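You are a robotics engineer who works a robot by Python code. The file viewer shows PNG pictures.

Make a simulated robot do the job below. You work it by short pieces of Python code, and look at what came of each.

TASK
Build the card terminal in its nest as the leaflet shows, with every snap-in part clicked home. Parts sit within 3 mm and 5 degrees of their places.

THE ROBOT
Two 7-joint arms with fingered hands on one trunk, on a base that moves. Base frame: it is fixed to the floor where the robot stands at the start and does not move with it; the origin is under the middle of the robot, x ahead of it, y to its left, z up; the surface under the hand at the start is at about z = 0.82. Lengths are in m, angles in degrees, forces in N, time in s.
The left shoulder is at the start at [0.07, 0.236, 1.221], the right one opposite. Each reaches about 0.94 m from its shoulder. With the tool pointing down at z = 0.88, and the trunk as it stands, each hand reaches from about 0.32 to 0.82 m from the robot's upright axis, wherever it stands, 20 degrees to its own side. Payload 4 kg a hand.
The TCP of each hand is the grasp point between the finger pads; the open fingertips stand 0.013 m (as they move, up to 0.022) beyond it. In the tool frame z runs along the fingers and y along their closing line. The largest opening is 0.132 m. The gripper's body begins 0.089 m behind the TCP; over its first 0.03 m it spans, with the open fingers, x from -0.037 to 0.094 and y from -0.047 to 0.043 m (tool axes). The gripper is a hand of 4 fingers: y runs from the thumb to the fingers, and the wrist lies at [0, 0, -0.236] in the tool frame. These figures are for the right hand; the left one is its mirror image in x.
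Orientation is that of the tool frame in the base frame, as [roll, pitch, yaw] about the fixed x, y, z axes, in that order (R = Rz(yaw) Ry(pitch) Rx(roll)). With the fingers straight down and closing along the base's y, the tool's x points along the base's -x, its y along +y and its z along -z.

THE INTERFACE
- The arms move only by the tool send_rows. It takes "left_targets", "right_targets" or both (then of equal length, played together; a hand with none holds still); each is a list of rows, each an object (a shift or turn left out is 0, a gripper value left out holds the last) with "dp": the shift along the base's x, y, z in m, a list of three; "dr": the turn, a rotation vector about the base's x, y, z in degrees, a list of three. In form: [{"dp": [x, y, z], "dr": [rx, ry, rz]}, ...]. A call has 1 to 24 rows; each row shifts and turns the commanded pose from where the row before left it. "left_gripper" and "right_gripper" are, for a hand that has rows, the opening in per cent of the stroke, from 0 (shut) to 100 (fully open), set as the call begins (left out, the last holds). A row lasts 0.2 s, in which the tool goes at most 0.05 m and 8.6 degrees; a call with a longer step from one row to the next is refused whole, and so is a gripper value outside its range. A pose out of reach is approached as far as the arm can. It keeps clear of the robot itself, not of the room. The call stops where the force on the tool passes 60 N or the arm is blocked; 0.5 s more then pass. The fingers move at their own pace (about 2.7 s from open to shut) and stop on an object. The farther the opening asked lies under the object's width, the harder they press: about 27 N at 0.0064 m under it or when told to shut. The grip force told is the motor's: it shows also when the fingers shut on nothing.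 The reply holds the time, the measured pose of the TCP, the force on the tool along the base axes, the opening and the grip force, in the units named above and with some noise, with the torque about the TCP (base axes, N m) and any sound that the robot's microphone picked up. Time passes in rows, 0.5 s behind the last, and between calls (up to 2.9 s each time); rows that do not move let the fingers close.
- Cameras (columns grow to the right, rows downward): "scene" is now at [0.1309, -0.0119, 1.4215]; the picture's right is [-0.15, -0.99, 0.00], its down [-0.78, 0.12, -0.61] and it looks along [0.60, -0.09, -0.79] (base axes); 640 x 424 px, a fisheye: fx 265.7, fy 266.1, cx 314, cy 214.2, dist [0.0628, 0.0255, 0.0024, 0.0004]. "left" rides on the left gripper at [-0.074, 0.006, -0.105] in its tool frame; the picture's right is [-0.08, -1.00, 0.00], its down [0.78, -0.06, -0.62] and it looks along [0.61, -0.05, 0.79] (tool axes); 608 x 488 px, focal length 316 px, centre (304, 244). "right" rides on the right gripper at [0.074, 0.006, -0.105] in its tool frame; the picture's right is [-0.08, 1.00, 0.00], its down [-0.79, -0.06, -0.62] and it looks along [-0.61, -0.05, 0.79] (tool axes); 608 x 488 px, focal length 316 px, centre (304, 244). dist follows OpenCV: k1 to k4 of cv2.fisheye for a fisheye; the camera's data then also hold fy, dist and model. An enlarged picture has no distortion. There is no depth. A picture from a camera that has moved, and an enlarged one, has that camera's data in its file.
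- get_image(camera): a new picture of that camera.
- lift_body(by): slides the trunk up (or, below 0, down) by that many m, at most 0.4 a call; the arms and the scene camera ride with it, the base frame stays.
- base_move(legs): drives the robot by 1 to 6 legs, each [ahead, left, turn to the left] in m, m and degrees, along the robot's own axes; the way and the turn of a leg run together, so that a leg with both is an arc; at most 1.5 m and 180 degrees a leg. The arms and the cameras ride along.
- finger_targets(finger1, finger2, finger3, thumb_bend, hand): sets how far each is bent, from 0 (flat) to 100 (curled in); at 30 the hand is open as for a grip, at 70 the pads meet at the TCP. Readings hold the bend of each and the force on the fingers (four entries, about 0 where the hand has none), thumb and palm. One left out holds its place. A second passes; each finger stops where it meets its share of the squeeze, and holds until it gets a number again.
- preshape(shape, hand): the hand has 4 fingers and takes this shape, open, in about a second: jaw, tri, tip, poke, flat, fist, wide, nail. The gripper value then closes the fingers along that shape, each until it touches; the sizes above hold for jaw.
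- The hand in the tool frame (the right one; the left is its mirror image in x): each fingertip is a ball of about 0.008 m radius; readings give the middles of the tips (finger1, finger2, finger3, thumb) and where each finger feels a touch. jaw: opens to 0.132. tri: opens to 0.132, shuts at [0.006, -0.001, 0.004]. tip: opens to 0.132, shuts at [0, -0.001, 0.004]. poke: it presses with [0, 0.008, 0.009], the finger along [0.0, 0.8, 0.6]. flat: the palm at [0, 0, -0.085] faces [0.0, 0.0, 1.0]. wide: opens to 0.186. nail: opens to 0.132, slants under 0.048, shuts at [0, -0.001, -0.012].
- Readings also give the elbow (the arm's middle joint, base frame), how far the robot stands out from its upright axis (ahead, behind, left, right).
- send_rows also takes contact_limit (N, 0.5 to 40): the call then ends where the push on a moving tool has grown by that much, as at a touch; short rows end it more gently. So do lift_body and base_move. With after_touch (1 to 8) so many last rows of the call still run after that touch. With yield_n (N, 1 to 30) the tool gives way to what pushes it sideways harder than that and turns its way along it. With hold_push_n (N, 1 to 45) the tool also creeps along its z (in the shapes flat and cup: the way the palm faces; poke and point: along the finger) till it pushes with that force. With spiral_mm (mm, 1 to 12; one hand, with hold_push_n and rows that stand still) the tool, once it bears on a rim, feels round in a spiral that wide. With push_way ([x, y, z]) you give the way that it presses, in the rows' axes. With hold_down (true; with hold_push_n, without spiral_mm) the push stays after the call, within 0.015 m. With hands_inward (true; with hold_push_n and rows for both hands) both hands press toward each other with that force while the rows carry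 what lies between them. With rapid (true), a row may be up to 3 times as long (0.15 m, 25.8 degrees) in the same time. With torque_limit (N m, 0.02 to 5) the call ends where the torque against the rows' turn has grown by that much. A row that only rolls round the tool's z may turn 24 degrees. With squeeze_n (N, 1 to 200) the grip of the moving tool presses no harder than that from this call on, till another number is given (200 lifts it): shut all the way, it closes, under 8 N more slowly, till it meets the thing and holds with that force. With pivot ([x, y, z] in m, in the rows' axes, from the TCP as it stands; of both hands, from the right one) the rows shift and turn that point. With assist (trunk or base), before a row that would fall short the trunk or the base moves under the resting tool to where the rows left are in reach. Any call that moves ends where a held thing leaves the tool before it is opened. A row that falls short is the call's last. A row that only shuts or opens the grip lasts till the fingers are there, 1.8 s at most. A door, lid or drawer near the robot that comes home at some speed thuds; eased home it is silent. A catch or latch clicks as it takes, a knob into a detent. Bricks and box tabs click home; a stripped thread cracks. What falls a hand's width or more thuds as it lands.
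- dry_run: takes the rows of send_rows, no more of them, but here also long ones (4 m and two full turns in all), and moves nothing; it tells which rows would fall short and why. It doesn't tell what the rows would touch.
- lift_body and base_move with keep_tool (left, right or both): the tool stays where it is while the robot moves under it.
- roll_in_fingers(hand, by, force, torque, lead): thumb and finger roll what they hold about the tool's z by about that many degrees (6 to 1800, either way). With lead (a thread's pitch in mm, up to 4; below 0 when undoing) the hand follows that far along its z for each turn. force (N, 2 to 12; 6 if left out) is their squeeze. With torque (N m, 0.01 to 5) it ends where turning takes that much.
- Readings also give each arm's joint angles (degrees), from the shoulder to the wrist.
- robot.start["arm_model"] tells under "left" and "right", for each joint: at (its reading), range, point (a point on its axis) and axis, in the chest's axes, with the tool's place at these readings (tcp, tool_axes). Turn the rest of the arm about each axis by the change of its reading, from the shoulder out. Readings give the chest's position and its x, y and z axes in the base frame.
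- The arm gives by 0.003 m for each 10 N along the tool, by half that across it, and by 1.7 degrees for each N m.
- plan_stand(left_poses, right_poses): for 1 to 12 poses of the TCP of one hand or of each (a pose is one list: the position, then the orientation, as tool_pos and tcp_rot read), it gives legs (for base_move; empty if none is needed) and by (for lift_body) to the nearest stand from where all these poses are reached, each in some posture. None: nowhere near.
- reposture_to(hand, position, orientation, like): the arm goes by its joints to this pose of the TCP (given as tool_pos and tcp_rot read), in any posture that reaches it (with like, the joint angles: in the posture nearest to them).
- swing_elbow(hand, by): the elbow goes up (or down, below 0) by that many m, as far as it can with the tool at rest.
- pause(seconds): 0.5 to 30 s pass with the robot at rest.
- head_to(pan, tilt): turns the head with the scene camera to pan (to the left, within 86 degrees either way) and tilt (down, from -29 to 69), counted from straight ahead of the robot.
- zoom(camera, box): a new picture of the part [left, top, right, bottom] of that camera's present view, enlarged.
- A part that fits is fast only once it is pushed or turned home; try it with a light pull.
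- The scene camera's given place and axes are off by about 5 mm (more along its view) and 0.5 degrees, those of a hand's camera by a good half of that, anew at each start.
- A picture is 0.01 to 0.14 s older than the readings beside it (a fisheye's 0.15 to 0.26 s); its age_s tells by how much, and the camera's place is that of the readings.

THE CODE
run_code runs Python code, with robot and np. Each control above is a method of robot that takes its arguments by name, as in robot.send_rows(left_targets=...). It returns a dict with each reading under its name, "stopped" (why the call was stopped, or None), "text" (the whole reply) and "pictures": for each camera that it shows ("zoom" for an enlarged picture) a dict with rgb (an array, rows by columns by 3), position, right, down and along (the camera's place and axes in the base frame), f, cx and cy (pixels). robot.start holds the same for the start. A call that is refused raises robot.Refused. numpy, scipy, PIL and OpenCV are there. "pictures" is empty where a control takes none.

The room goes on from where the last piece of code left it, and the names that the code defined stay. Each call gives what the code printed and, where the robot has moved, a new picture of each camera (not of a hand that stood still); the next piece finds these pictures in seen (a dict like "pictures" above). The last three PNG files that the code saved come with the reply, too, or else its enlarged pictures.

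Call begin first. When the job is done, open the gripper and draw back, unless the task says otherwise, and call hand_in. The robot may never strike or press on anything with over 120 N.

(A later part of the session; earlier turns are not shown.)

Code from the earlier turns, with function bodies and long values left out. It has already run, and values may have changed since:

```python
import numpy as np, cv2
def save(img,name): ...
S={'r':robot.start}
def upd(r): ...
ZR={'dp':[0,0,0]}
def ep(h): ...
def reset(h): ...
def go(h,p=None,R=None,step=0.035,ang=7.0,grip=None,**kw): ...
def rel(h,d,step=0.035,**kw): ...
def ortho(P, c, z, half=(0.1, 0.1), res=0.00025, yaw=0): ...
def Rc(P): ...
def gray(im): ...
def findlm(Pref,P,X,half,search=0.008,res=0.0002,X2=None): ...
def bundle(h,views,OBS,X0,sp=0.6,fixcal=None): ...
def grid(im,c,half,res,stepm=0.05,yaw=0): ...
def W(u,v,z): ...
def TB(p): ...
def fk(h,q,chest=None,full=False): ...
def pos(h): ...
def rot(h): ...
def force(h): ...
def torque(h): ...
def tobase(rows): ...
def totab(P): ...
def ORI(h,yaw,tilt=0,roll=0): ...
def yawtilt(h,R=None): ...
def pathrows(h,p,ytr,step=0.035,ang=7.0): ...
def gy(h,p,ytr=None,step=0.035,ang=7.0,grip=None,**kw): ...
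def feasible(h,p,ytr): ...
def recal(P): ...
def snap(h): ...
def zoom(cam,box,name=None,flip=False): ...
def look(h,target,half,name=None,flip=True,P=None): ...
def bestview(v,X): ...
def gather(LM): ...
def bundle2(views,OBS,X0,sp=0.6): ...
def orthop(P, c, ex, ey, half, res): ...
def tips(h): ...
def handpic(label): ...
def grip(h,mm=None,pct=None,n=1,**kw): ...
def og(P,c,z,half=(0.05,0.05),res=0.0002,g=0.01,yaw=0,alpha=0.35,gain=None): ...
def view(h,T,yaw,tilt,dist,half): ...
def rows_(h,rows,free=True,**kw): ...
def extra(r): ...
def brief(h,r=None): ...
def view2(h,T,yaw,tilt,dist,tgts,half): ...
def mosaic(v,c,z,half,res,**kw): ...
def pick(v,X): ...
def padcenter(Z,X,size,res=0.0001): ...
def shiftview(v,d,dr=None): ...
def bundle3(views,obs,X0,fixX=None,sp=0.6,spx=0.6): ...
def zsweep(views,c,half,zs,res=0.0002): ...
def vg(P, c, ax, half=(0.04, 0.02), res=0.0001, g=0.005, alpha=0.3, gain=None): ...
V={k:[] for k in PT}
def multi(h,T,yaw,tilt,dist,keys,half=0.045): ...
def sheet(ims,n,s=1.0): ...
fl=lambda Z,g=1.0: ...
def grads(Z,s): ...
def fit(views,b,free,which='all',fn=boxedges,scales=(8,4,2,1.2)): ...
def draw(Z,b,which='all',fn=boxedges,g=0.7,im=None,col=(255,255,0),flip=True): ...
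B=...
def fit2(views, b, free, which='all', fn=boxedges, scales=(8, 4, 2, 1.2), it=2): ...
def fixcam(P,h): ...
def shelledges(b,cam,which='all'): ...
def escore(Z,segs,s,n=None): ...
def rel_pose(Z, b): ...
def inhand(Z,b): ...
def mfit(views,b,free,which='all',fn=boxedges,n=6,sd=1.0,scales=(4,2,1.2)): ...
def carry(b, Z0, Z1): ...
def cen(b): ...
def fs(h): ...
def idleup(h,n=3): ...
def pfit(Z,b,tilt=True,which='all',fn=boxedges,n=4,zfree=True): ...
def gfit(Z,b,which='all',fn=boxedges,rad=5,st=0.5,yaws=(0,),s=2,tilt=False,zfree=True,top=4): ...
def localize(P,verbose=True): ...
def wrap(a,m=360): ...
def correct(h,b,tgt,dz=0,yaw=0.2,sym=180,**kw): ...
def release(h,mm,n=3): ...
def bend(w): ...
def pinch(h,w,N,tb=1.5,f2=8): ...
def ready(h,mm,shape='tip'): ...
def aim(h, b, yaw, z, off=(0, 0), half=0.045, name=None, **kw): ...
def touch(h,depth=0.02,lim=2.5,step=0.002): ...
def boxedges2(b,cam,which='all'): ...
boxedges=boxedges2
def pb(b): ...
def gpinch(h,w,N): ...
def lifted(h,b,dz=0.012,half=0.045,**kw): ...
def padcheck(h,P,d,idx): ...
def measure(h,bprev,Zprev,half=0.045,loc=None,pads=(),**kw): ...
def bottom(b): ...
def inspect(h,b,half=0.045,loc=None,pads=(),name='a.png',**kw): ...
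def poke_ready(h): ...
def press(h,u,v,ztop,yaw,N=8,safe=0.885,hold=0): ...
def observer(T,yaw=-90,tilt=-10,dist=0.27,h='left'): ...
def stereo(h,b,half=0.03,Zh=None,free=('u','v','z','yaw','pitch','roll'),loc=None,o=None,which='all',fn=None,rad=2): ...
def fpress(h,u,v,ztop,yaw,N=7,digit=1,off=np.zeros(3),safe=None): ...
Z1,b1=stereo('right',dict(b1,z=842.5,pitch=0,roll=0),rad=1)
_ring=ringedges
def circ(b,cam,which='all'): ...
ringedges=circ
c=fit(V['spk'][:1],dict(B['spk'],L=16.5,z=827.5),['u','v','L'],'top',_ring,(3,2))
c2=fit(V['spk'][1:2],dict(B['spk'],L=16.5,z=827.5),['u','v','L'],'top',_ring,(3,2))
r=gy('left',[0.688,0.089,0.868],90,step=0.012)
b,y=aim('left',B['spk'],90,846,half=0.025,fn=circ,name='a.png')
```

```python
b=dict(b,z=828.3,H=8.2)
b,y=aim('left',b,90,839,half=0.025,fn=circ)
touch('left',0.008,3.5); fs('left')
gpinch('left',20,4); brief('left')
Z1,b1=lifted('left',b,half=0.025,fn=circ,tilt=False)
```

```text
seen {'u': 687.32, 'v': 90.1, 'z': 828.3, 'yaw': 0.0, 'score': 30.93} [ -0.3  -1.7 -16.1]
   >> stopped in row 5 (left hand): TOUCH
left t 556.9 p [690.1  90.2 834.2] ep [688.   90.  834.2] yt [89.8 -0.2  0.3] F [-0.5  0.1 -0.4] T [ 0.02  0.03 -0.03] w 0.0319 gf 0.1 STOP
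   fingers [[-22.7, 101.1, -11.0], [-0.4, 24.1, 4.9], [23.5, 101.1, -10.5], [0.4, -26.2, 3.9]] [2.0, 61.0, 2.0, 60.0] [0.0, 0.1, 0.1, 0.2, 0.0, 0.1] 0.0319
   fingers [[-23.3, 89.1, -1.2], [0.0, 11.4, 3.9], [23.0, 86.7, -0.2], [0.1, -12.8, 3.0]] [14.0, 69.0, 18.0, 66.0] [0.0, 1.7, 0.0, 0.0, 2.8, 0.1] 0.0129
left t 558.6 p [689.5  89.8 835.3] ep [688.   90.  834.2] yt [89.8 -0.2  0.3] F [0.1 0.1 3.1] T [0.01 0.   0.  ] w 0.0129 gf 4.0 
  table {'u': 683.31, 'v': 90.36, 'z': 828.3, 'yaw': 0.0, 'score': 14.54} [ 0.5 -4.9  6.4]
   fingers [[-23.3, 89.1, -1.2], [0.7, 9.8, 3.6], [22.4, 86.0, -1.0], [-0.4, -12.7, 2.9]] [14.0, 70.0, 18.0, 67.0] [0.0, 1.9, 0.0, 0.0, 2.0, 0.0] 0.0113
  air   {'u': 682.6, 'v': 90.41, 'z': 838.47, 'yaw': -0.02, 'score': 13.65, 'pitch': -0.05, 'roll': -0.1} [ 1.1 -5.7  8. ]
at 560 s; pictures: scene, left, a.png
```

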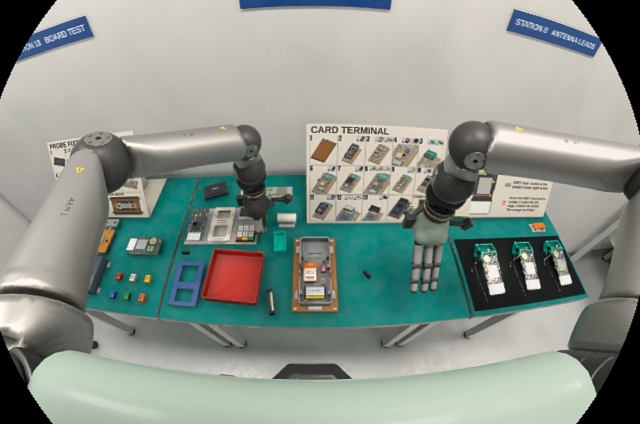

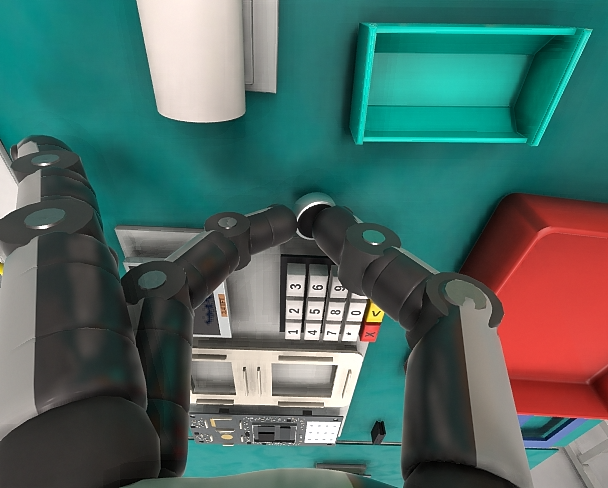

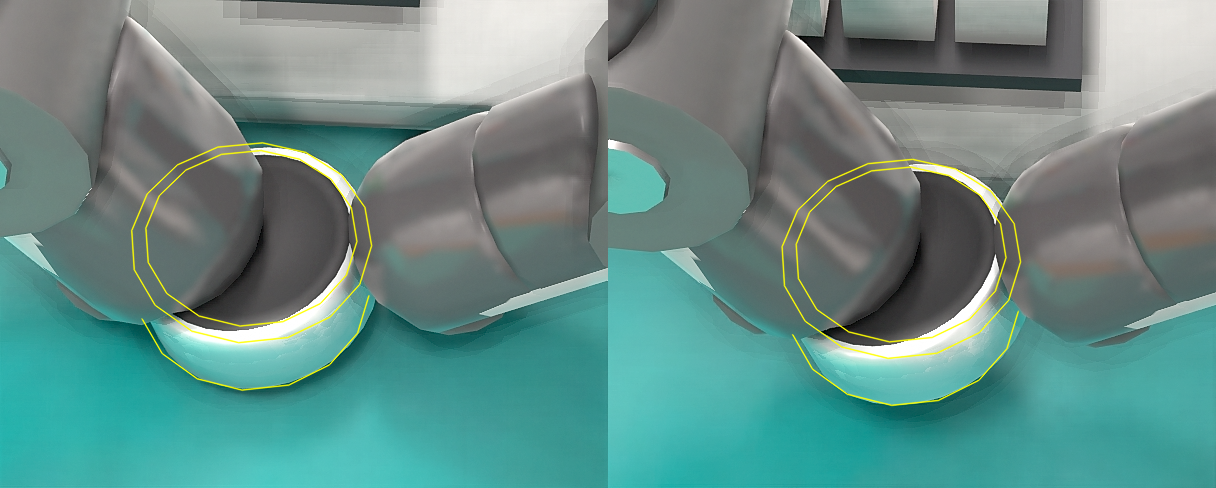

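```python
touch('left',0.016,2); grip('left',32,n=3); rel('left',[0,0,0.025],step=0.006)
ready('left',30,'nail'); upd(robot.pause(seconds=1)); fs('left')
Z,P=look('left',cen(b),0.03); b=gfit(Z,b,fn=circ,rad=7,zfree=False); print(pb(b))
b,y=aim('left',b,90,836,half=0.025,fn=circ,name='a.png'); brief('left')
```

```text
>> stopped in row 7 (left hand): TOUCH
left t 561.7 p [689.9  90.7 836.4] ep [688.2  89.9 836.4] yt [89.8 -0.2  0.3] F [-0.7 -0.   0.2] T [ 0.   -0.02 -0.02] w 0.0114 gf 3.9 STOP
   fingers [[-23.5, 101.7, -12.0], [0.5, 23.2, -10.3], [23.0, 100.3, -9.4], [-0.8, -24.7, -12.2]] [1.0, 66.0, 3.0, 50.0] [0.0, 0.1, 0.0, 0.0, 0.0, 0.0] 0.0303
   fingers [[-23.5, 101.7, -12.0], [0.5, 23.2, -10.3], [23.0, 100.3, -9.4], [-0.8, -24.7, -12.2]] [1.0, 66.0, 3.0, 50.0] [0.0, 0.0, 0.1, 0.1, 0.0, 0.0] 0.0301
{'u': 684.76, 'v': 88.73, 'z': 828.3, 'yaw': 0.0, 'score': 31.24}
  seen {'u': 684.76, 'v': 88.73, 'z': 828.3, 'yaw': 0.0, 'score': 29.53} [ -3.9  -0.7 -33.4]
left t 571.2 p [683.7  89.4 834.8] ep [684.6  89.1 835.7] yt [89.9 -0.2 -0.1] F [ 0.4  0.6 -0.8] T [0.02 0.04 0.  ] w 0.0298 gf 0.1
at 571 s; pictures: scene, left, a.png
```

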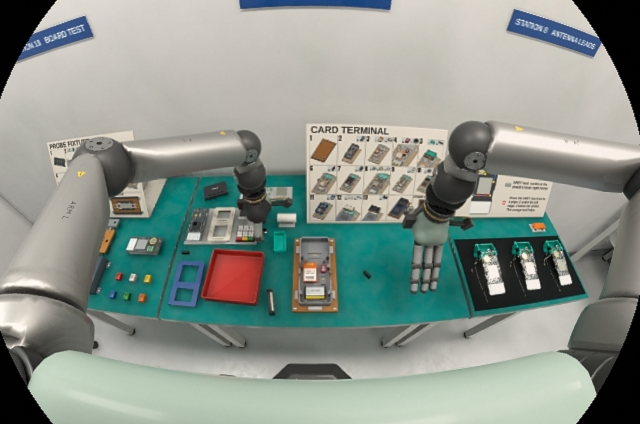

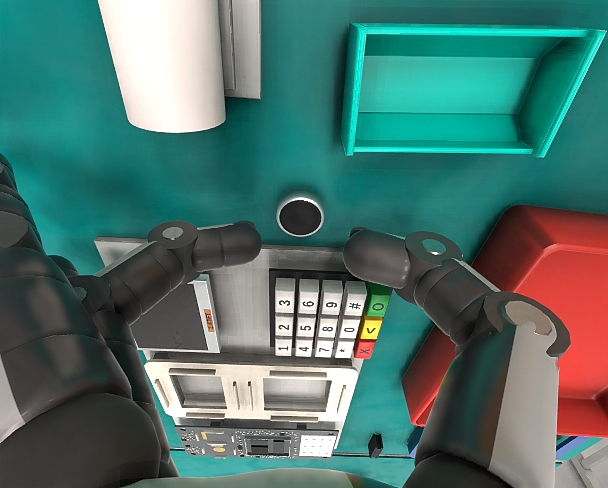

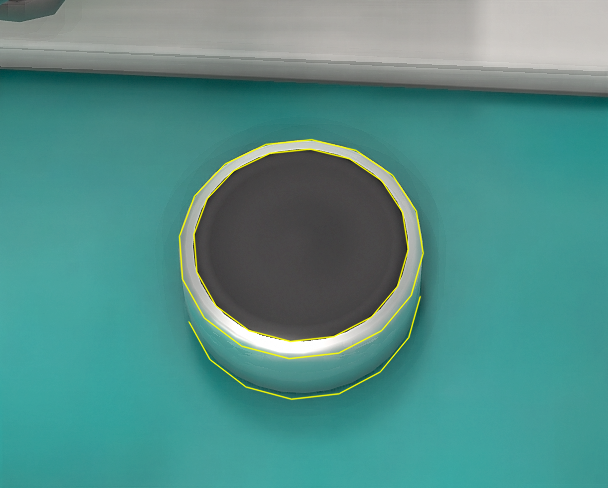

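```python
gy('left',ep('left')+[0,0,-0.003],82)
b,y=aim('left',b,82,826,half=0.025,fn=circ)
touch('left',0.012,2.5); fs('left')
r=rows_('left',[ZR]*5,hold_push_n=3,squeeze_n=5,left_gripper=0); brief('left'); fs('left')
Z1,b1=lifted('left',b,half=0.025,fn=circ,tilt=False); upd(robot.pause(seconds=2)); fs('left')
```

```text
seen {'u': 684.32, 'v': 88.85, 'z': 828.3, 'yaw': 0.0, 'score': 33.14} [ 0.1 -0.2 -5. ]
   >> stopped in row 6 (left hand): TOUCH
left t 574.7 p [685.   89.4 817.5] ep [684.5  88.9 817.5] yt [81.8  0.1  0. ] F [-0.4 -0.1  0. ] T [-0.02  0.03  0.03] w 0.0295 gf 0.2 STOP
   fingers [[-23.5, 101.7, -12.0], [0.0, 22.6, -10.4], [22.8, 103.5, -14.2], [-0.8, -24.7, -12.2]] [1.0, 66.0, 0.0, 50.0] [0.0, 0.1, 0.0, 0.0, 0.0, 0.0] 0.0295
left t 577.0 p [686.7  88.7 820. ] ep [684.5  88.9 820. ] yt [82.1  0.2 -0.8] F [ 2.4 -0.4  5. ] T [-0.05 -0.4   0.01] w 0.0141 gf 4.9 
   fingers [[-23.3, 96.0, -7.1], [-1.2, 13.0, -10.1], [22.8, 96.6, -5.3], [0.6, -20.1, -12.0]] [8.0, 72.0, 8.0, 54.0] [2.1, 4.3, 2.2, 0.1, 3.9, 0.0] 0.0141
  table {'u': 683.86, 'v': 89.48, 'z': 828.3, 'yaw': 0.0, 'score': 20.88} [ 0.8 -1.7 -8.7]
   fingers [[-22.9, 90.6, -2.8], [0.1, 12.5, -12.1], [23.0, 91.5, -3.3], [-0.4, -18.2, -12.0]] [13.0, 72.0, 13.0, 54.0] [0.0, 3.4, 0.1, 0.0, 3.6, 0.1] 0.0137
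  air   {'u': 681.27, 'v': 91.55, 'z': 834.3, 'yaw': 0.06, 'score': 16.84, 'pitch': 1.1, 'roll': -0.08} [ 2.4 -3.3 -4.7]
   fingers [[-22.9, 90.6, -2.8], [1.1, 12.9, -11.4], [23.0, 91.5, -3.3], [-0.4, -18.2, -12.0]] [13.0, 72.0, 13.0, 54.0] [0.1, 3.6, 0.1, 0.0, 4.1, 0.0] 0.0128
at 580 s; pictures: scene, left, a.png
```

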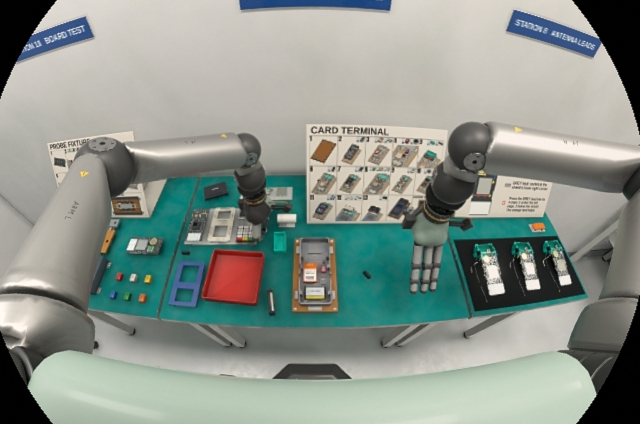

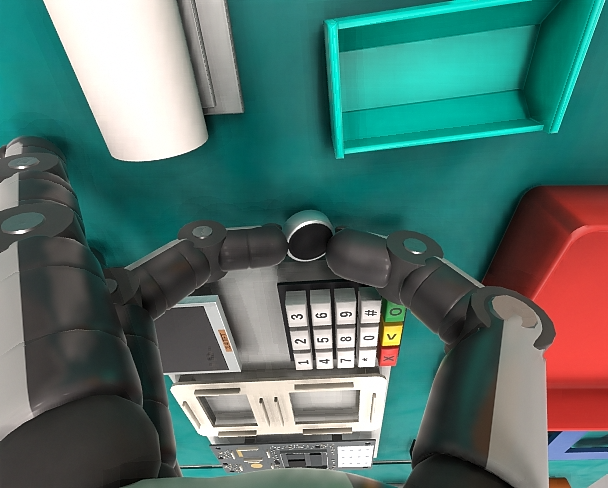

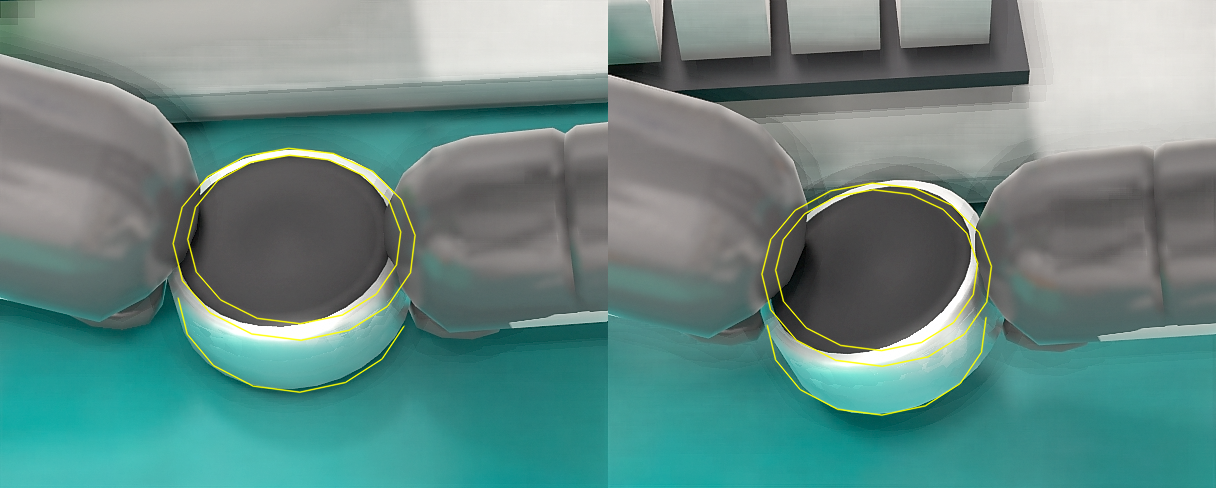

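```python
touch('left',0.016,2); grip('left',32,n=3); rel('left',[0,0,0.035],step=0.006)
ready('left',30,'tip'); upd(robot.pause(seconds=1))
Z,P=look('left',cen(b),0.03); b=gfit(Z,b,fn=circ,rad=7,zfree=False); print(pb(b))
b,y=aim('left',b,85,846,half=0.025,fn=circ); b,y=aim('left',b,85,839,half=0.025,fn=circ)
touch('left',0.008,3.5)
gpinch('left',20,4); brief('left')
rel('left',[0,0,0.008],step=0.004); fs('left')
Za,_=look('left',ep('left')+[0,0,-0.01],0.025)
upd(robot.pause(seconds=10)); fs('left')
rel('left',[0.004,0,0]);rel('left',[-0.004,0,0]); upd(robot.pause(seconds=5)); fs('left')
Zb,_=look('left',ep('left')+[0,0,-0.01],0.025)
save(np.hstack([fl(Za),fl(Zb)]),'a.png')
```

```text
>> stopped in row 4 (left hand): TOUCH
left t 581.7 p [685.7  89.5 824.4] ep [684.6  88.8 824.4] yt [82.2  0.4  0. ] F [-0.8 -0.1  0.9] T [-0.03 -0.11  0.03] w 0.0128 gf 5.0 STOP
   fingers [[-23.5, 100.9, -11.6], [-0.4, 24.0, 4.6], [23.0, 97.8, -9.1], [0.1, -24.3, 4.2]] [1.0, 61.0, 4.0, 61.0] [0.1, 0.0, 0.0, 0.1, 0.0, 0.1] 0.0297
{'u': 682.97, 'v': 87.62, 'z': 828.3, 'yaw': 0.0, 'score': 31.06}
  seen {'u': 682.97, 'v': 87.63, 'z': 828.3, 'yaw': 0.0, 'score': 29.87} [ -1.6  -1.9 -30. ]
  seen {'u': 682.76, 'v': 87.5, 'z': 828.3, 'yaw': 0.0, 'score': 31.2} [  0.5   0.  -17.8]
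   >> stopped in row 5 (left hand): TOUCH
left t 596.7 p [683.8  88.5 834. ] ep [683.4  87.5 834. ] yt [85.3  0.1  0.5] F [0.8 0.1 0.1] T [0.05 0.03 0.03] w 0.03 gf 0.1 STOP
   fingers [[-22.6, 90.0, -2.5], [-0.3, 15.2, 4.7], [23.0, 92.3, -4.3], [0.0, -17.6, 2.8]] [14.0, 66.0, 11.0, 65.0] [0.1, 3.0, 0.0, 0.0, 3.0, 0.1] 0.015
left t 598.6 p [683.6  88.4 834.2] ep [683.4  87.5 834. ] yt [85.3  0.1  0.5] F [0.7 0.3 0.8] T [0.04 0.03 0.  ] w 0.015 gf 4.4 
   >> stopped in row 4 (left hand): the held thing left the tool; the commanded pose is now the measured one
   fingers [[-22.6, 99.2, -8.3], [-0.5, 8.0, 3.1], [22.8, 98.7, -8.8], [-0.2, -12.2, 2.8]] [5.0, 70.0, 5.0, 68.0] [0.0, 0.1, 0.0, 0.0, 0.1, 0.0] 0.0087
   fingers [[-22.3, 102.5, -11.7], [0.5, 11.5, 4.7], [22.8, 98.7, -8.8], [-0.2, -12.2, 2.8]] [1.0, 68.0, 3.0, 68.0] [0.0, 0.1, 0.0, 0.1, 0.0, 0.0] 0.0062
   fingers [[-22.3, 102.5, -11.7], [0.5, 11.5, 4.7], [22.8, 98.7, -8.8], [-0.2, -12.2, 2.8]] [1.0, 68.0, 3.0, 68.0] [0.1, 0.0, 0.0, 0.0, 0.0, 0.0] 0.0063
at 616 s; pictures: scene, left, a.png
```

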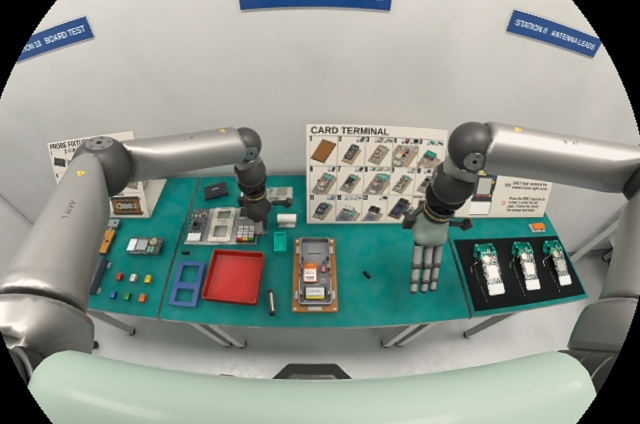

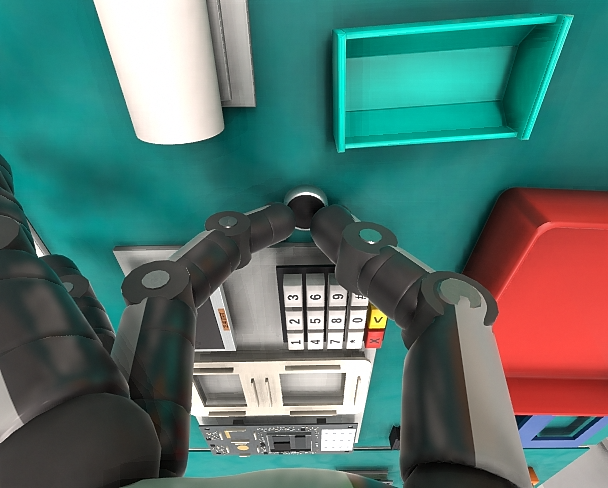

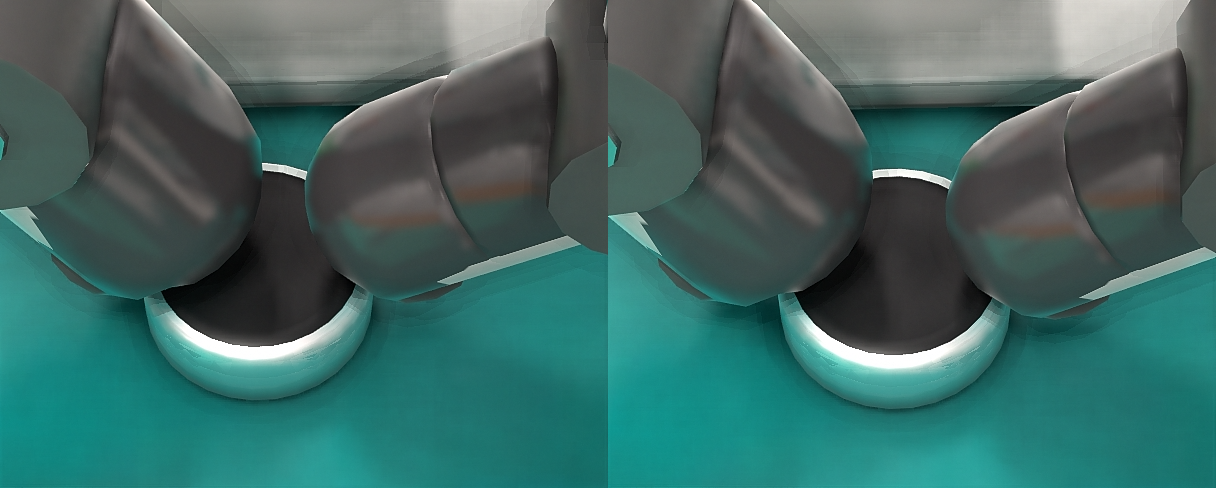

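```python
rel('left',[0,0,0.03],step=0.01)
ready('left',30,'nail'); upd(robot.pause(seconds=1)); fs('left')
for f2,tb in ((70,53),(74,57)):
    upd(robot.finger_targets(hand='left',finger1=0,finger3=0,finger2=f2,thumb_bend=tb)); upd(robot.pause(seconds=0.5)); fs('left')
upd(robot.preshape(shape='nail',hand='left')); ready('left',30,'nail')
Z,P=look('left',cen(b),0.03); b=gfit(Z,b,fn=circ,rad=5,zfree=False); print(pb(b)); save(draw(Z,b,fn=circ),'a.png')
```

```text
fingers [[-23.6, 100.8, -11.7], [0.4, 22.8, -10.9], [23.4, 99.5, -10.0], [0.2, -25.6, -11.5]] [1.0, 66.0, 3.0, 50.0] [0.1, 0.0, 0.1, 0.1, 0.0, 0.0] 0.0306
   fingers [[-23.6, 100.8, -11.7], [0.4, 22.8, -10.9], [23.4, 99.5, -10.0], [0.2, -25.6, -11.5]] [1.0, 66.0, 3.0, 50.0] [0.0, 0.1, 0.0, 0.0, 0.0, 0.0] 0.0301
   fingers [[-23.2, 96.9, -6.5], [-0.3, 18.4, -7.0], [22.9, 92.1, -3.0], [0.0, -25.0, -7.1]] [6.0, 67.0, 11.0, 53.0] [0.0, 0.0, 0.1, 0.1, 0.1, 0.1] 0.1093
   fingers [[-22.9, 85.6, 0.6], [-0.4, 14.8, -5.7], [23.0, 91.1, -3.2], [0.8, -20.7, -5.4]] [17.0, 69.0, 14.0, 56.0] [0.0, 0.0, 0.0, 0.0, 0.0, 0.0] 0.0953
   fingers [[-22.8, 102.8, -12.3], [0.3, 22.7, -10.4], [23.2, 102.4, -12.0], [-0.2, -24.6, -12.9]] [1.0, 66.0, 2.0, 50.0] [0.0, 0.1, 0.0, 0.0, 0.1, 0.0] 0.0308
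{'u': 683.5, 'v': 86.82, 'z': 828.3, 'yaw': 0.0, 'score': 31.25}
at 628 s; pictures: scene, left, a.png
```

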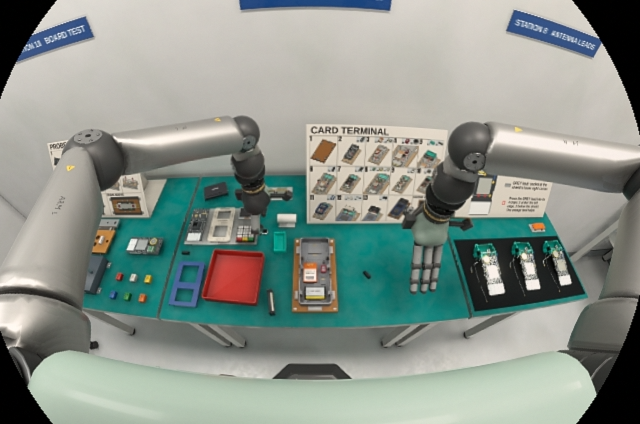

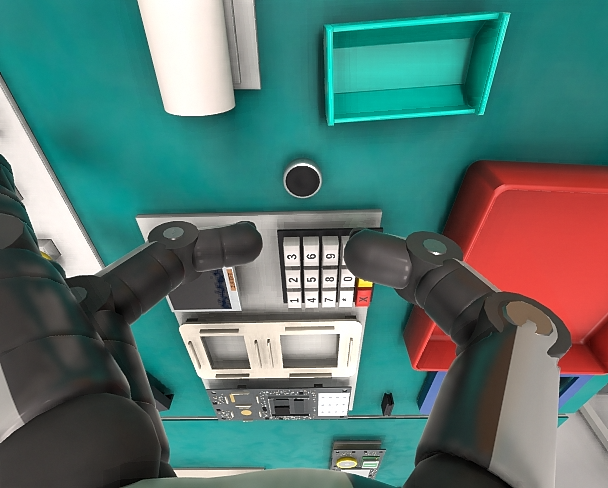

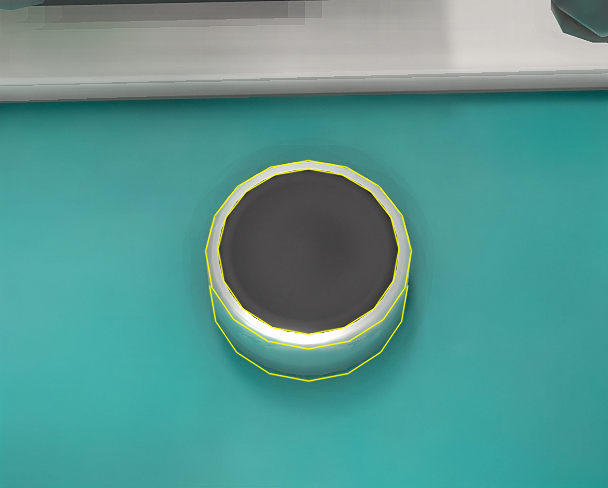

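```python
def aim(h,b,yaw,z,off=(0,0),half=0.045,name=None,tr=(0,0),**kw):
    Z,P=look(h,cen(b),half); kw.setdefault('zfree',False); kw.setdefault('rad',3); c=gfit(Z,b,**kw); d=rel_pose(Z,c); print('  seen',pb(c),d.round(1))
    y=yaw+(c['yaw']-b['yaw'] if kw.get('fn') is not ringedges else 0)
    gy(h,ep(h)+np.array([d[0]+off[0],d[1]+off[1],z-Z['ep'][2]*1000])/1000,[y,*tr],step=0.008)
    if name: save(draw(Z,c,kw.get('which','all'),kw.get('fn',boxedges)),name)
    return c,y
print((ORI('left',82,0,3)@np.array([0,0.1,0])),(ORI('left',82,0,-3)@np.array([0,0.1,0])))
ro=3 if (ORI('left',82,0,3)@np.array([0,0.1,0]))[2]>0 else -3
grip('left',25,n=2); fs('left')
o=-(ORI('left',82,0,ro)@np.array([0,0,-0.011]))*1000
b,y=aim('left',b,82,836,half=0.025,fn=circ,tr=(0,ro),off=o[:2]); b,y=aim('left',b,82,826,half=0.025,fn=circ,tr=(0,ro),off=o[:2])
touch('left',0.012,3); fs('left')
r=rows_('left',[ZR]*3,hold_push_n=4); brief('left'); fs('left')
r=rows_('left',[ZR]*2,hold_push_n=4,squeeze_n=5,left_gripper=0); brief('left'); fs('left')
Za,_=look('left',ep('left')+[0,0,0.008],0.025)
rel('left',[0,0,0.012],step=0.006); fs('left')
Zb,_=look('left',ep('left')+[0,0,0.008],0.025)
upd(robot.pause(seconds=8)); fs('left')
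Zc,_=look('left',ep('left')+[0,0,0.008],0.025)
save(sheet([fl(Za),fl(Zb),fl(Zc)],3,0.7),'a.png')
```

```text
[ 0.0989 -0.0139 -0.0052] [ 0.0989 -0.0139  0.0052]
   fingers [[-22.8, 99.0, -8.8], [0.7, 19.2, -10.8], [23.0, 99.8, -10.3], [-0.4, -22.1, -12.6]] [4.0, 68.0, 3.0, 51.0] [0.0, 0.0, 0.0, 0.0, 0.1, 0.1] 0.0256
  seen {'u': 683.47, 'v': 86.84, 'z': 828.3, 'yaw': 0.0, 'score': 30.06} [ -0.    0.3 -43.6]
  seen {'u': 682.76, 'v': 86.76, 'z': 828.3, 'yaw': 0.0, 'score': 32.6} [-0.7  0.4 -7.3]
   >> stopped in row 6 (left hand): TOUCH
left t 633.4 p [684.3  86.9 817.9] ep [684.3  86.7 817.9] yt [82.   0.  -3.4] F [-0.4 -0.2  0.4] T [ 0.04 -0.    0.  ] w 0.0253 gf 0.0 STOP
   fingers [[-22.8, 99.0, -8.8], [0.1, 21.6, -11.1], [23.0, 99.8, -10.3], [-0.4, -22.1, -12.6]] [3.0, 68.0, 2.0, 51.0] [0.0, 0.1, 0.1, 0.0, 0.9, 0.1] 0.0253
left t 634.2 p [684.2  87.  817.6] ep [684.3  86.7 817.6] yt [82.1  0.  -3.4] F [-0.8 -0.6  4.3] T [0.04 0.09 0.  ] w 0.025 gf 0.1 
   fingers [[-22.8, 99.0, -8.8], [0.1, 21.6, -11.1], [23.0, 99.8, -10.3], [-0.4, -22.1, -12.6]] [3.0, 68.0, 2.0, 52.0] [0.0, 0.0, 0.0, 0.1, 3.9, 0.0] 0.025
left t 635.7 p [685.7  87.3 816.4] ep [684.4  86.6 816.3] yt [82.1  0.1 -3.5] F [0.7 0.4 3.6] T [-0.01 -0.14  0.01] w 0.0158 gf 5.0 
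   fingers [[-23.3, 92.6, -4.4], [0.2, 14.3, -10.6], [23.7, 92.9, -4.1], [0.5, -19.3, -13.0]] [11.0, 72.0, 11.0, 53.0] [0.6, 3.4, 1.1, 0.0, 5.0, 0.0] 0.0158
   fingers [[-23.3, 82.5, 1.2], [0.2, 14.3, -10.6], [22.9, 87.5, -0.6], [-0.2, -17.6, -13.4]] [22.0, 72.0, 17.0, 53.0] [0.1, 3.3, 0.1, 0.1, 3.5, 0.0] 0.0148
   fingers [[-23.3, 82.5, 1.2], [0.2, 14.3, -10.6], [23.0, 86.3, 0.2], [-0.2, -17.6, -13.4]] [22.0, 72.0, 17.0, 53.0] [0.0, 3.4, 0.1, 0.0, 3.4, 0.1] 0.0148
at 645 s; pictures: scene, left, a.png
```

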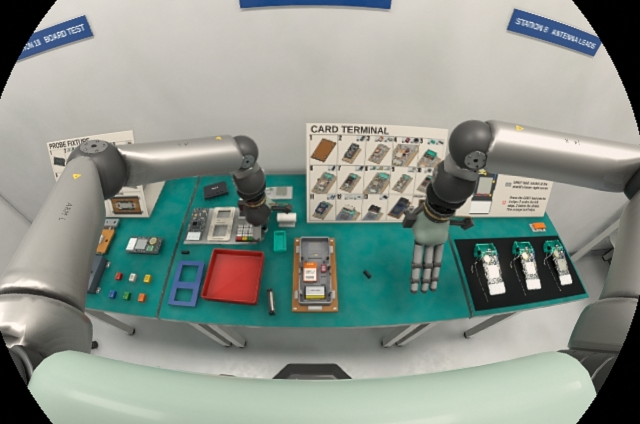

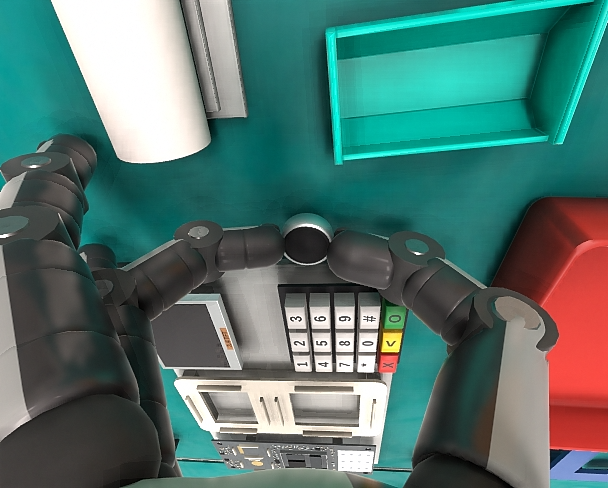

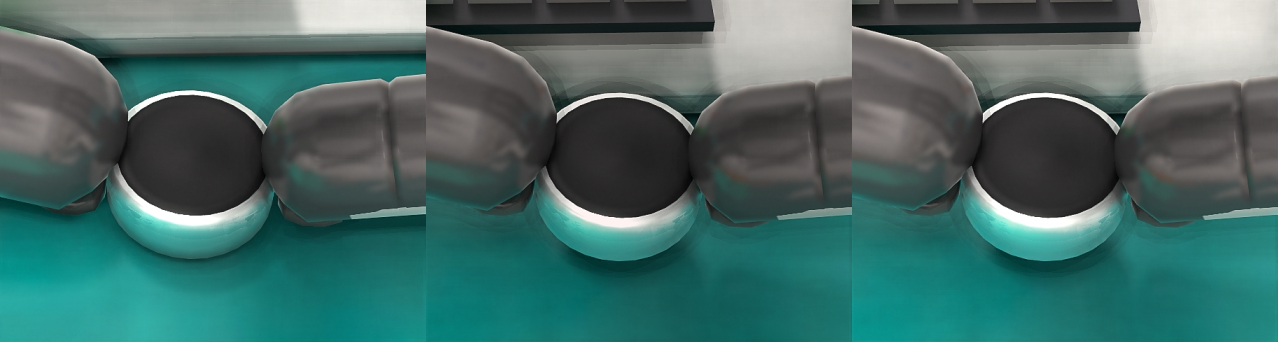

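```python
upd(robot.finger_targets(hand='left',finger1=0,finger3=0)); fs('left')
rows_('left',[ZR],squeeze_n=21); fs('left')
for i in range(2):
    upd(robot.finger_targets(hand='left',finger1=0,finger3=0)); fs('left')
upd(robot.pause(seconds=4)); fs('left')
Zc,_=look('left',ep('left')+[0,0,0.008],0.025); save(fl(Zc),'a.png')
```

```text
fingers [[-22.6, 91.0, -2.9], [0.2, 14.3, -10.6], [23.0, 86.3, 0.2], [-0.2, -17.6, -13.4]] [14.0, 72.0, 16.0, 54.0] [0.0, 3.5, 0.0, 0.0, 3.5, 0.0] 0.0966
   fingers [[-22.6, 103.8, -12.5], [0.2, 14.3, -10.6], [22.3, 95.3, -6.0], [-0.2, -17.6, -13.4]] [0.0, 72.0, 9.0, 54.0] [0.0, 3.5, 0.0, 0.0, 3.6, 0.0] 0.1084
   fingers [[-22.3, 103.8, -12.9], [0.2, 14.3, -10.6], [23.3, 102.7, -12.7], [-0.2, -17.6, -13.4]] [0.0, 72.0, 0.0, 54.0] [0.0, 3.6, 0.1, 0.0, 3.6, 0.1] 0.1096
   fingers [[-22.3, 103.8, -12.9], [0.2, 14.3, -10.6], [23.3, 102.7, -12.7], [-0.2, -17.6, -13.4]] [0.0, 72.0, 0.0, 54.0] [0.1, 3.5, 0.0, 0.0, 3.6, 0.0] 0.1096
   fingers [[-22.3, 103.8, -12.9], [0.2, 14.3, -10.6], [23.3, 102.7, -12.7], [-0.2, -17.6, -13.4]] [0.0, 72.0, 0.0, 54.0] [0.0, 3.4, 0.1, 0.0, 3.6, 0.0] 0.1096
at 652 s; pictures: scene, left, a.png
```

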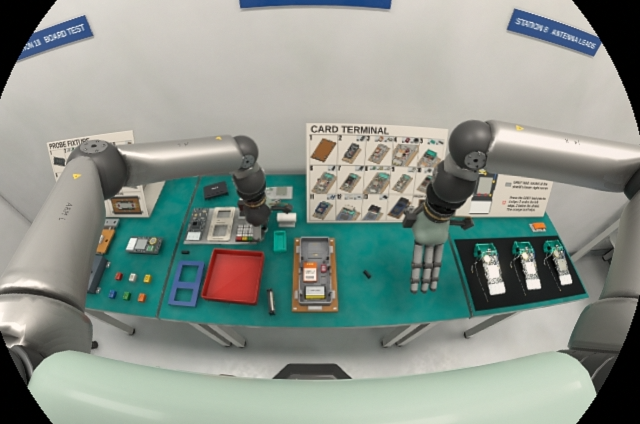

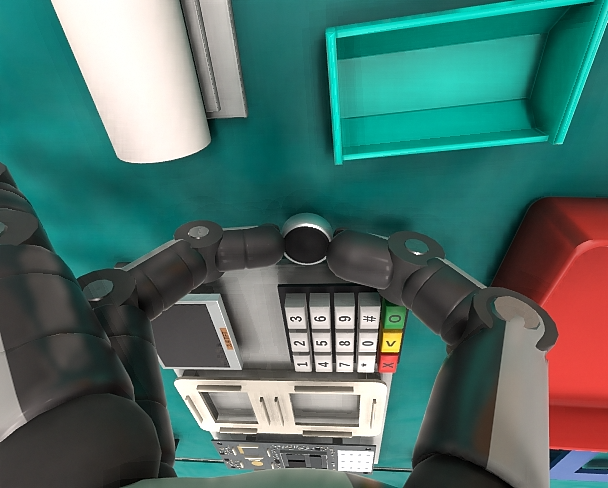

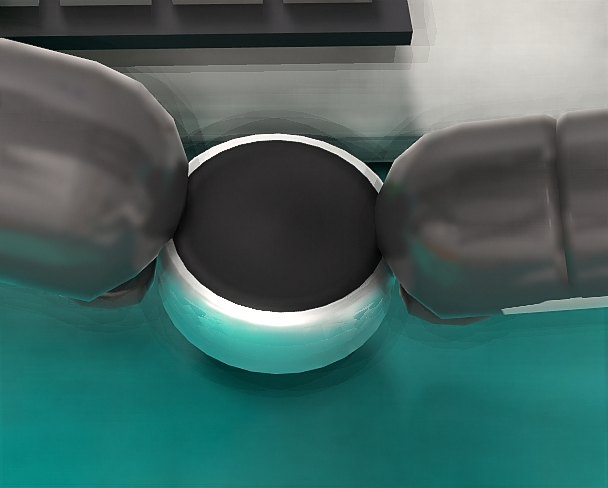

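```python
c=dict(b,z=ep('left')[2]*1000+11.5); Z1,P=look('left',cen(c),0.025); b1=gfit(Z1,c,fn=circ,rad=4,zfree=False); print(pb(b1),inhand(Z1,b1))
rel('left',[0,0,0.05],step=0.008); fs('left')
gy('left',[0.60,0.03,0.88],[0,0,-1],step=0.012,ang=5); fs('left')
gy('left',[0.5184,-0.0888,0.88],[-90,0,0],step=0.012,ang=5); gy('left',[0.5184,-0.0888,0.855],[-90,0,0],step=0.006); brief('left'); fs('left')
observer([0.53,-0.08,0.85],yaw=90,tilt=-5,dist=0.27,h='right')
P=snap('left'); c=carry(b1,Z1,P); print(pb(c)); c['yaw']=0; c['pitch']=0; c['roll']=0
Z1,b1=stereo('left',c,half=0.025,fn=circ,free=('u','v','z','pitch','roll'))
```

```text
{'u': 682.62, 'v': 85.98, 'z': 840.29, 'yaw': 0.0, 'score': 26.06} [ -1.1672  -1.2209 -11.1803]
   fingers [[-22.3, 103.8, -12.9], [0.2, 14.3, -10.6], [23.3, 102.7, -12.7], [-0.2, -17.6, -13.4]] [0.0, 72.0, 0.0, 54.0] [0.0, 3.5, 0.0, 0.1, 3.6, 0.1] 0.1096
   fingers [[-22.3, 103.8, -12.9], [0.2, 14.3, -10.6], [23.3, 102.7, -12.7], [-0.2, -17.6, -13.4]] [0.0, 72.0, 0.0, 54.0] [0.0, 3.4, 0.1, 0.0, 3.5, 0.0] 0.1096
left t 663.8 p [517.9 -88.7 855.4] ep [518.3 -88.8 855.1] yt [-90.    0.2   0.1] F [-0.1  1.1 -0.1] T [ 0.02 -0.02  0.  ] w 0.1094 gf 3.5 
   fingers [[-22.3, 103.8, -12.9], [0.2, 14.3, -10.6], [23.3, 102.7, -12.7], [-0.2, -17.6, -13.4]] [0.0, 72.0, 0.0, 54.0] [0.1, 3.3, 0.1, 0.1, 3.4, 0.0] 0.1094
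observer [ 0.522 -0.18   0.95 ] True
{'u': 518.8, 'v': -87.7, 'z': 866.36, 'yaw': -172.14, 'score': 26.06, 'pitch': 3.53, 'roll': 0.63}
  loc [-0.63  0.41 -0.09] 18.2
  loc [-0.32 -2.03  1.02] 19.0
  stereo {'u': 518.2, 'v': -88.55, 'z': 864.4, 'yaw': 0.0, 'score': 22.26, 'pitch': -1.89, 'roll': -2.34} [ 0.1 -1.2 -9.3] mid [518.34 -88.72 860.3 ]
at 665 s; pictures: scene, right, left, a.png
```

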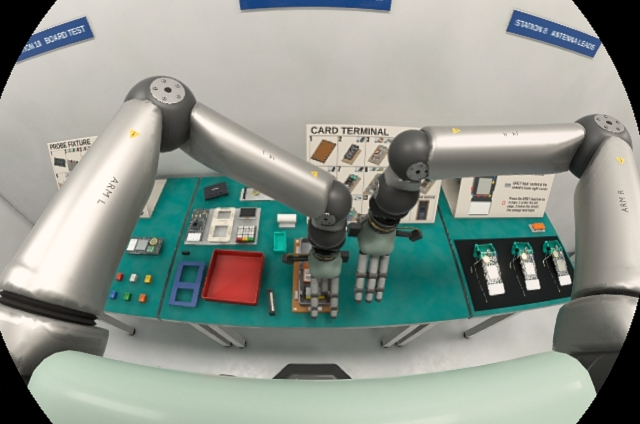

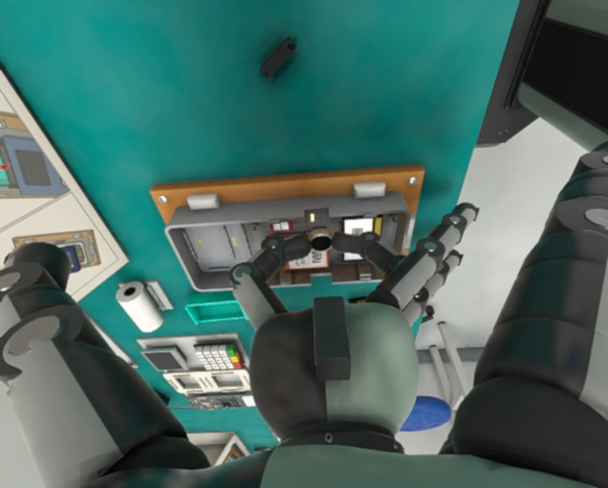

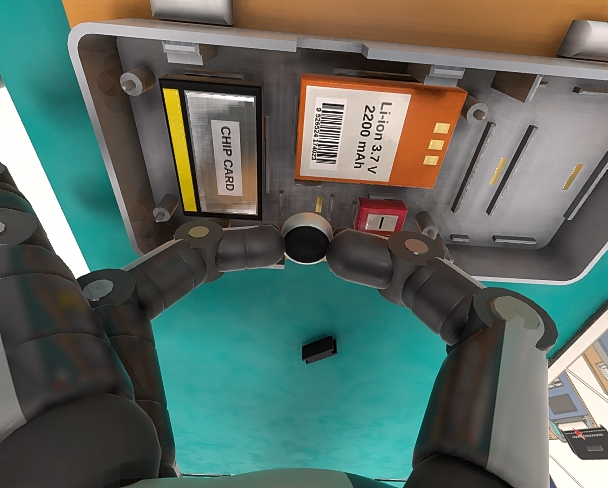

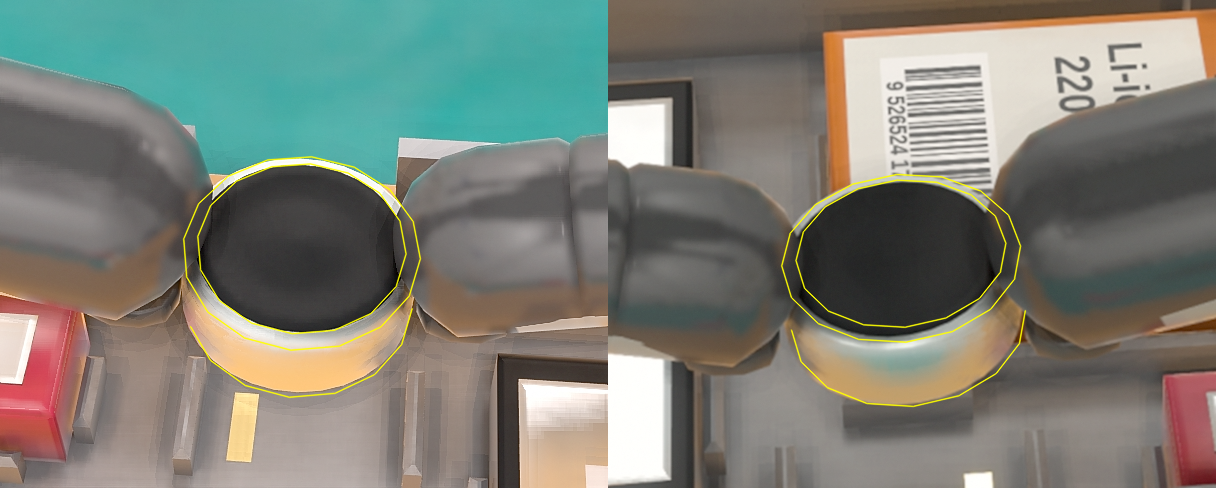

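```python
rel('left',[0,0,-0.008],step=0.004)
touch('left',0.012,1.8,step=0.001); fs('left'); print([l for l in S['r']['text'].split('\n') if l.startswith('left_touch')])
P=snap('left'); c=carry(b1,Z1,P); c['yaw']=0
Z1,b1=stereo('left',c,half=0.025,fn=circ,free=('u','v','z','pitch','roll'),rad=1.5)
```

```text
>> stopped in row 11 (left hand): TOUCH
left t 669.0 p [519.  -89.  836.4] ep [518.2 -88.9 836.4] yt [-90.    0.2   0.1] F [-0.   1.3  1.4] T [-0.01 -0.    0.  ] w 0.1094 gf 3.4 STOP
   fingers [[-22.3, 103.8, -12.9], [0.2, 14.3, -10.6], [23.3, 102.7, -12.7], [-0.2, -17.6, -13.4]] [0.0, 72.0, 0.0, 54.0] [0.1, 4.0, 0.1, 0.0, 3.8, 0.1] 0.1094
['left_touch: [-, [0.0006, 0.0101, -0.0089], -, [-0.001, -0.012, -0.0096]]']
  loc [-1.14  1.32  1.23] 17.4
  loc [-0.24 -1.96  0.93] 17.3
  stereo {'u': 518.63, 'v': -87.74, 'z': 847.15, 'yaw': 0.0, 'score': 23.99, 'pitch': -1.17, 'roll': -2.43} [ 0.3 -1.3 -9.1] mid [518.71 -87.92 843.06]
at 669 s; pictures: scene, left, a.png
```

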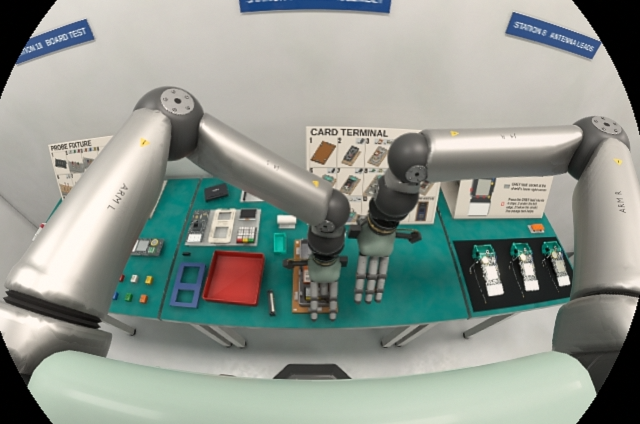

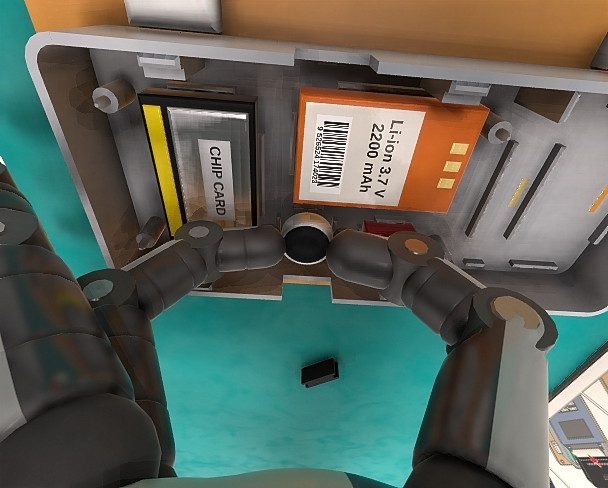

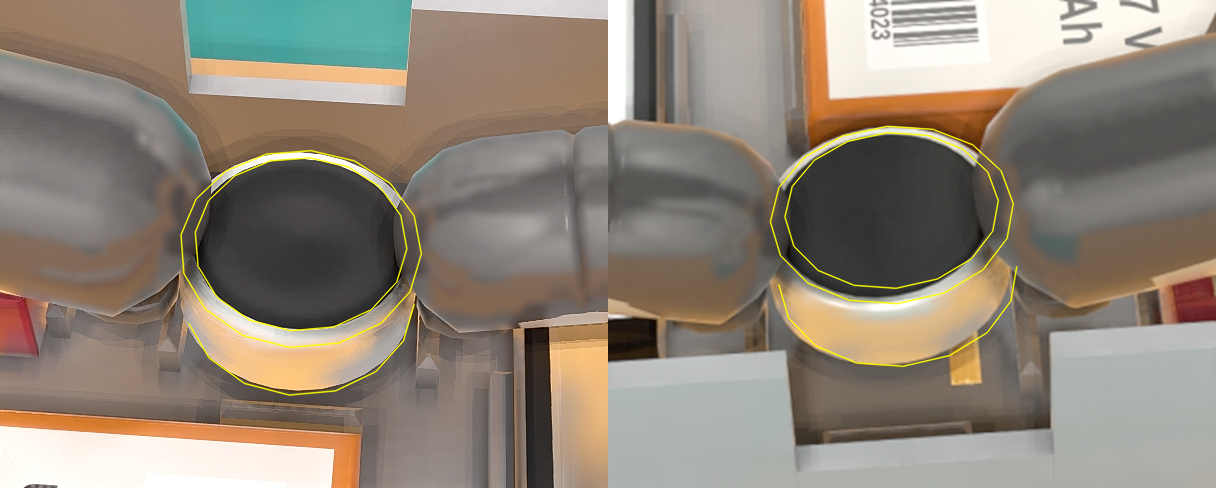

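```python
grip('left',26,n=3); fs('left')
rel('left',[0,0,0.04],step=0.006)
ready('left',45,'tip')
Z1,b1=stereo('left',dict(b1,z=841.5,pitch=0,roll=0),half=0.025,fn=circ,free=('u','v','z','pitch','roll'),rad=2)
```

```text
fingers [[-23.3, 102.9, -12.7], [0.4, 20.1, -11.1], [23.3, 102.7, -12.7], [-0.4, -24.4, -14.0]] [1.0, 68.0, 0.0, 47.0] [0.0, 0.2, 0.1, 0.0, 2.4, 0.0] 0.0281
   fingers [[-23.4, 103.7, -11.9], [-0.4, 29.9, 5.4], [22.2, 103.1, -12.2], [0.5, -32.0, 2.7]] [0.0, 56.0, 1.0, 56.0] [0.1, 0.0, 0.0, 0.0, 0.0, 0.0] 0.0459
  loc [-0.46  0.07  0.94] 22.5
  loc [-0.2  -1.85  0.88] 19.8
  stereo {'u': 518.57, 'v': -89.5, 'z': 840.15, 'yaw': 0.0, 'score': 27.57, 'pitch': 0.06, 'roll': -2.43} [ 1.2 -1.  37.3] mid [518.56 -89.68 836.06]
at 677 s; pictures: scene, left, a.png
```

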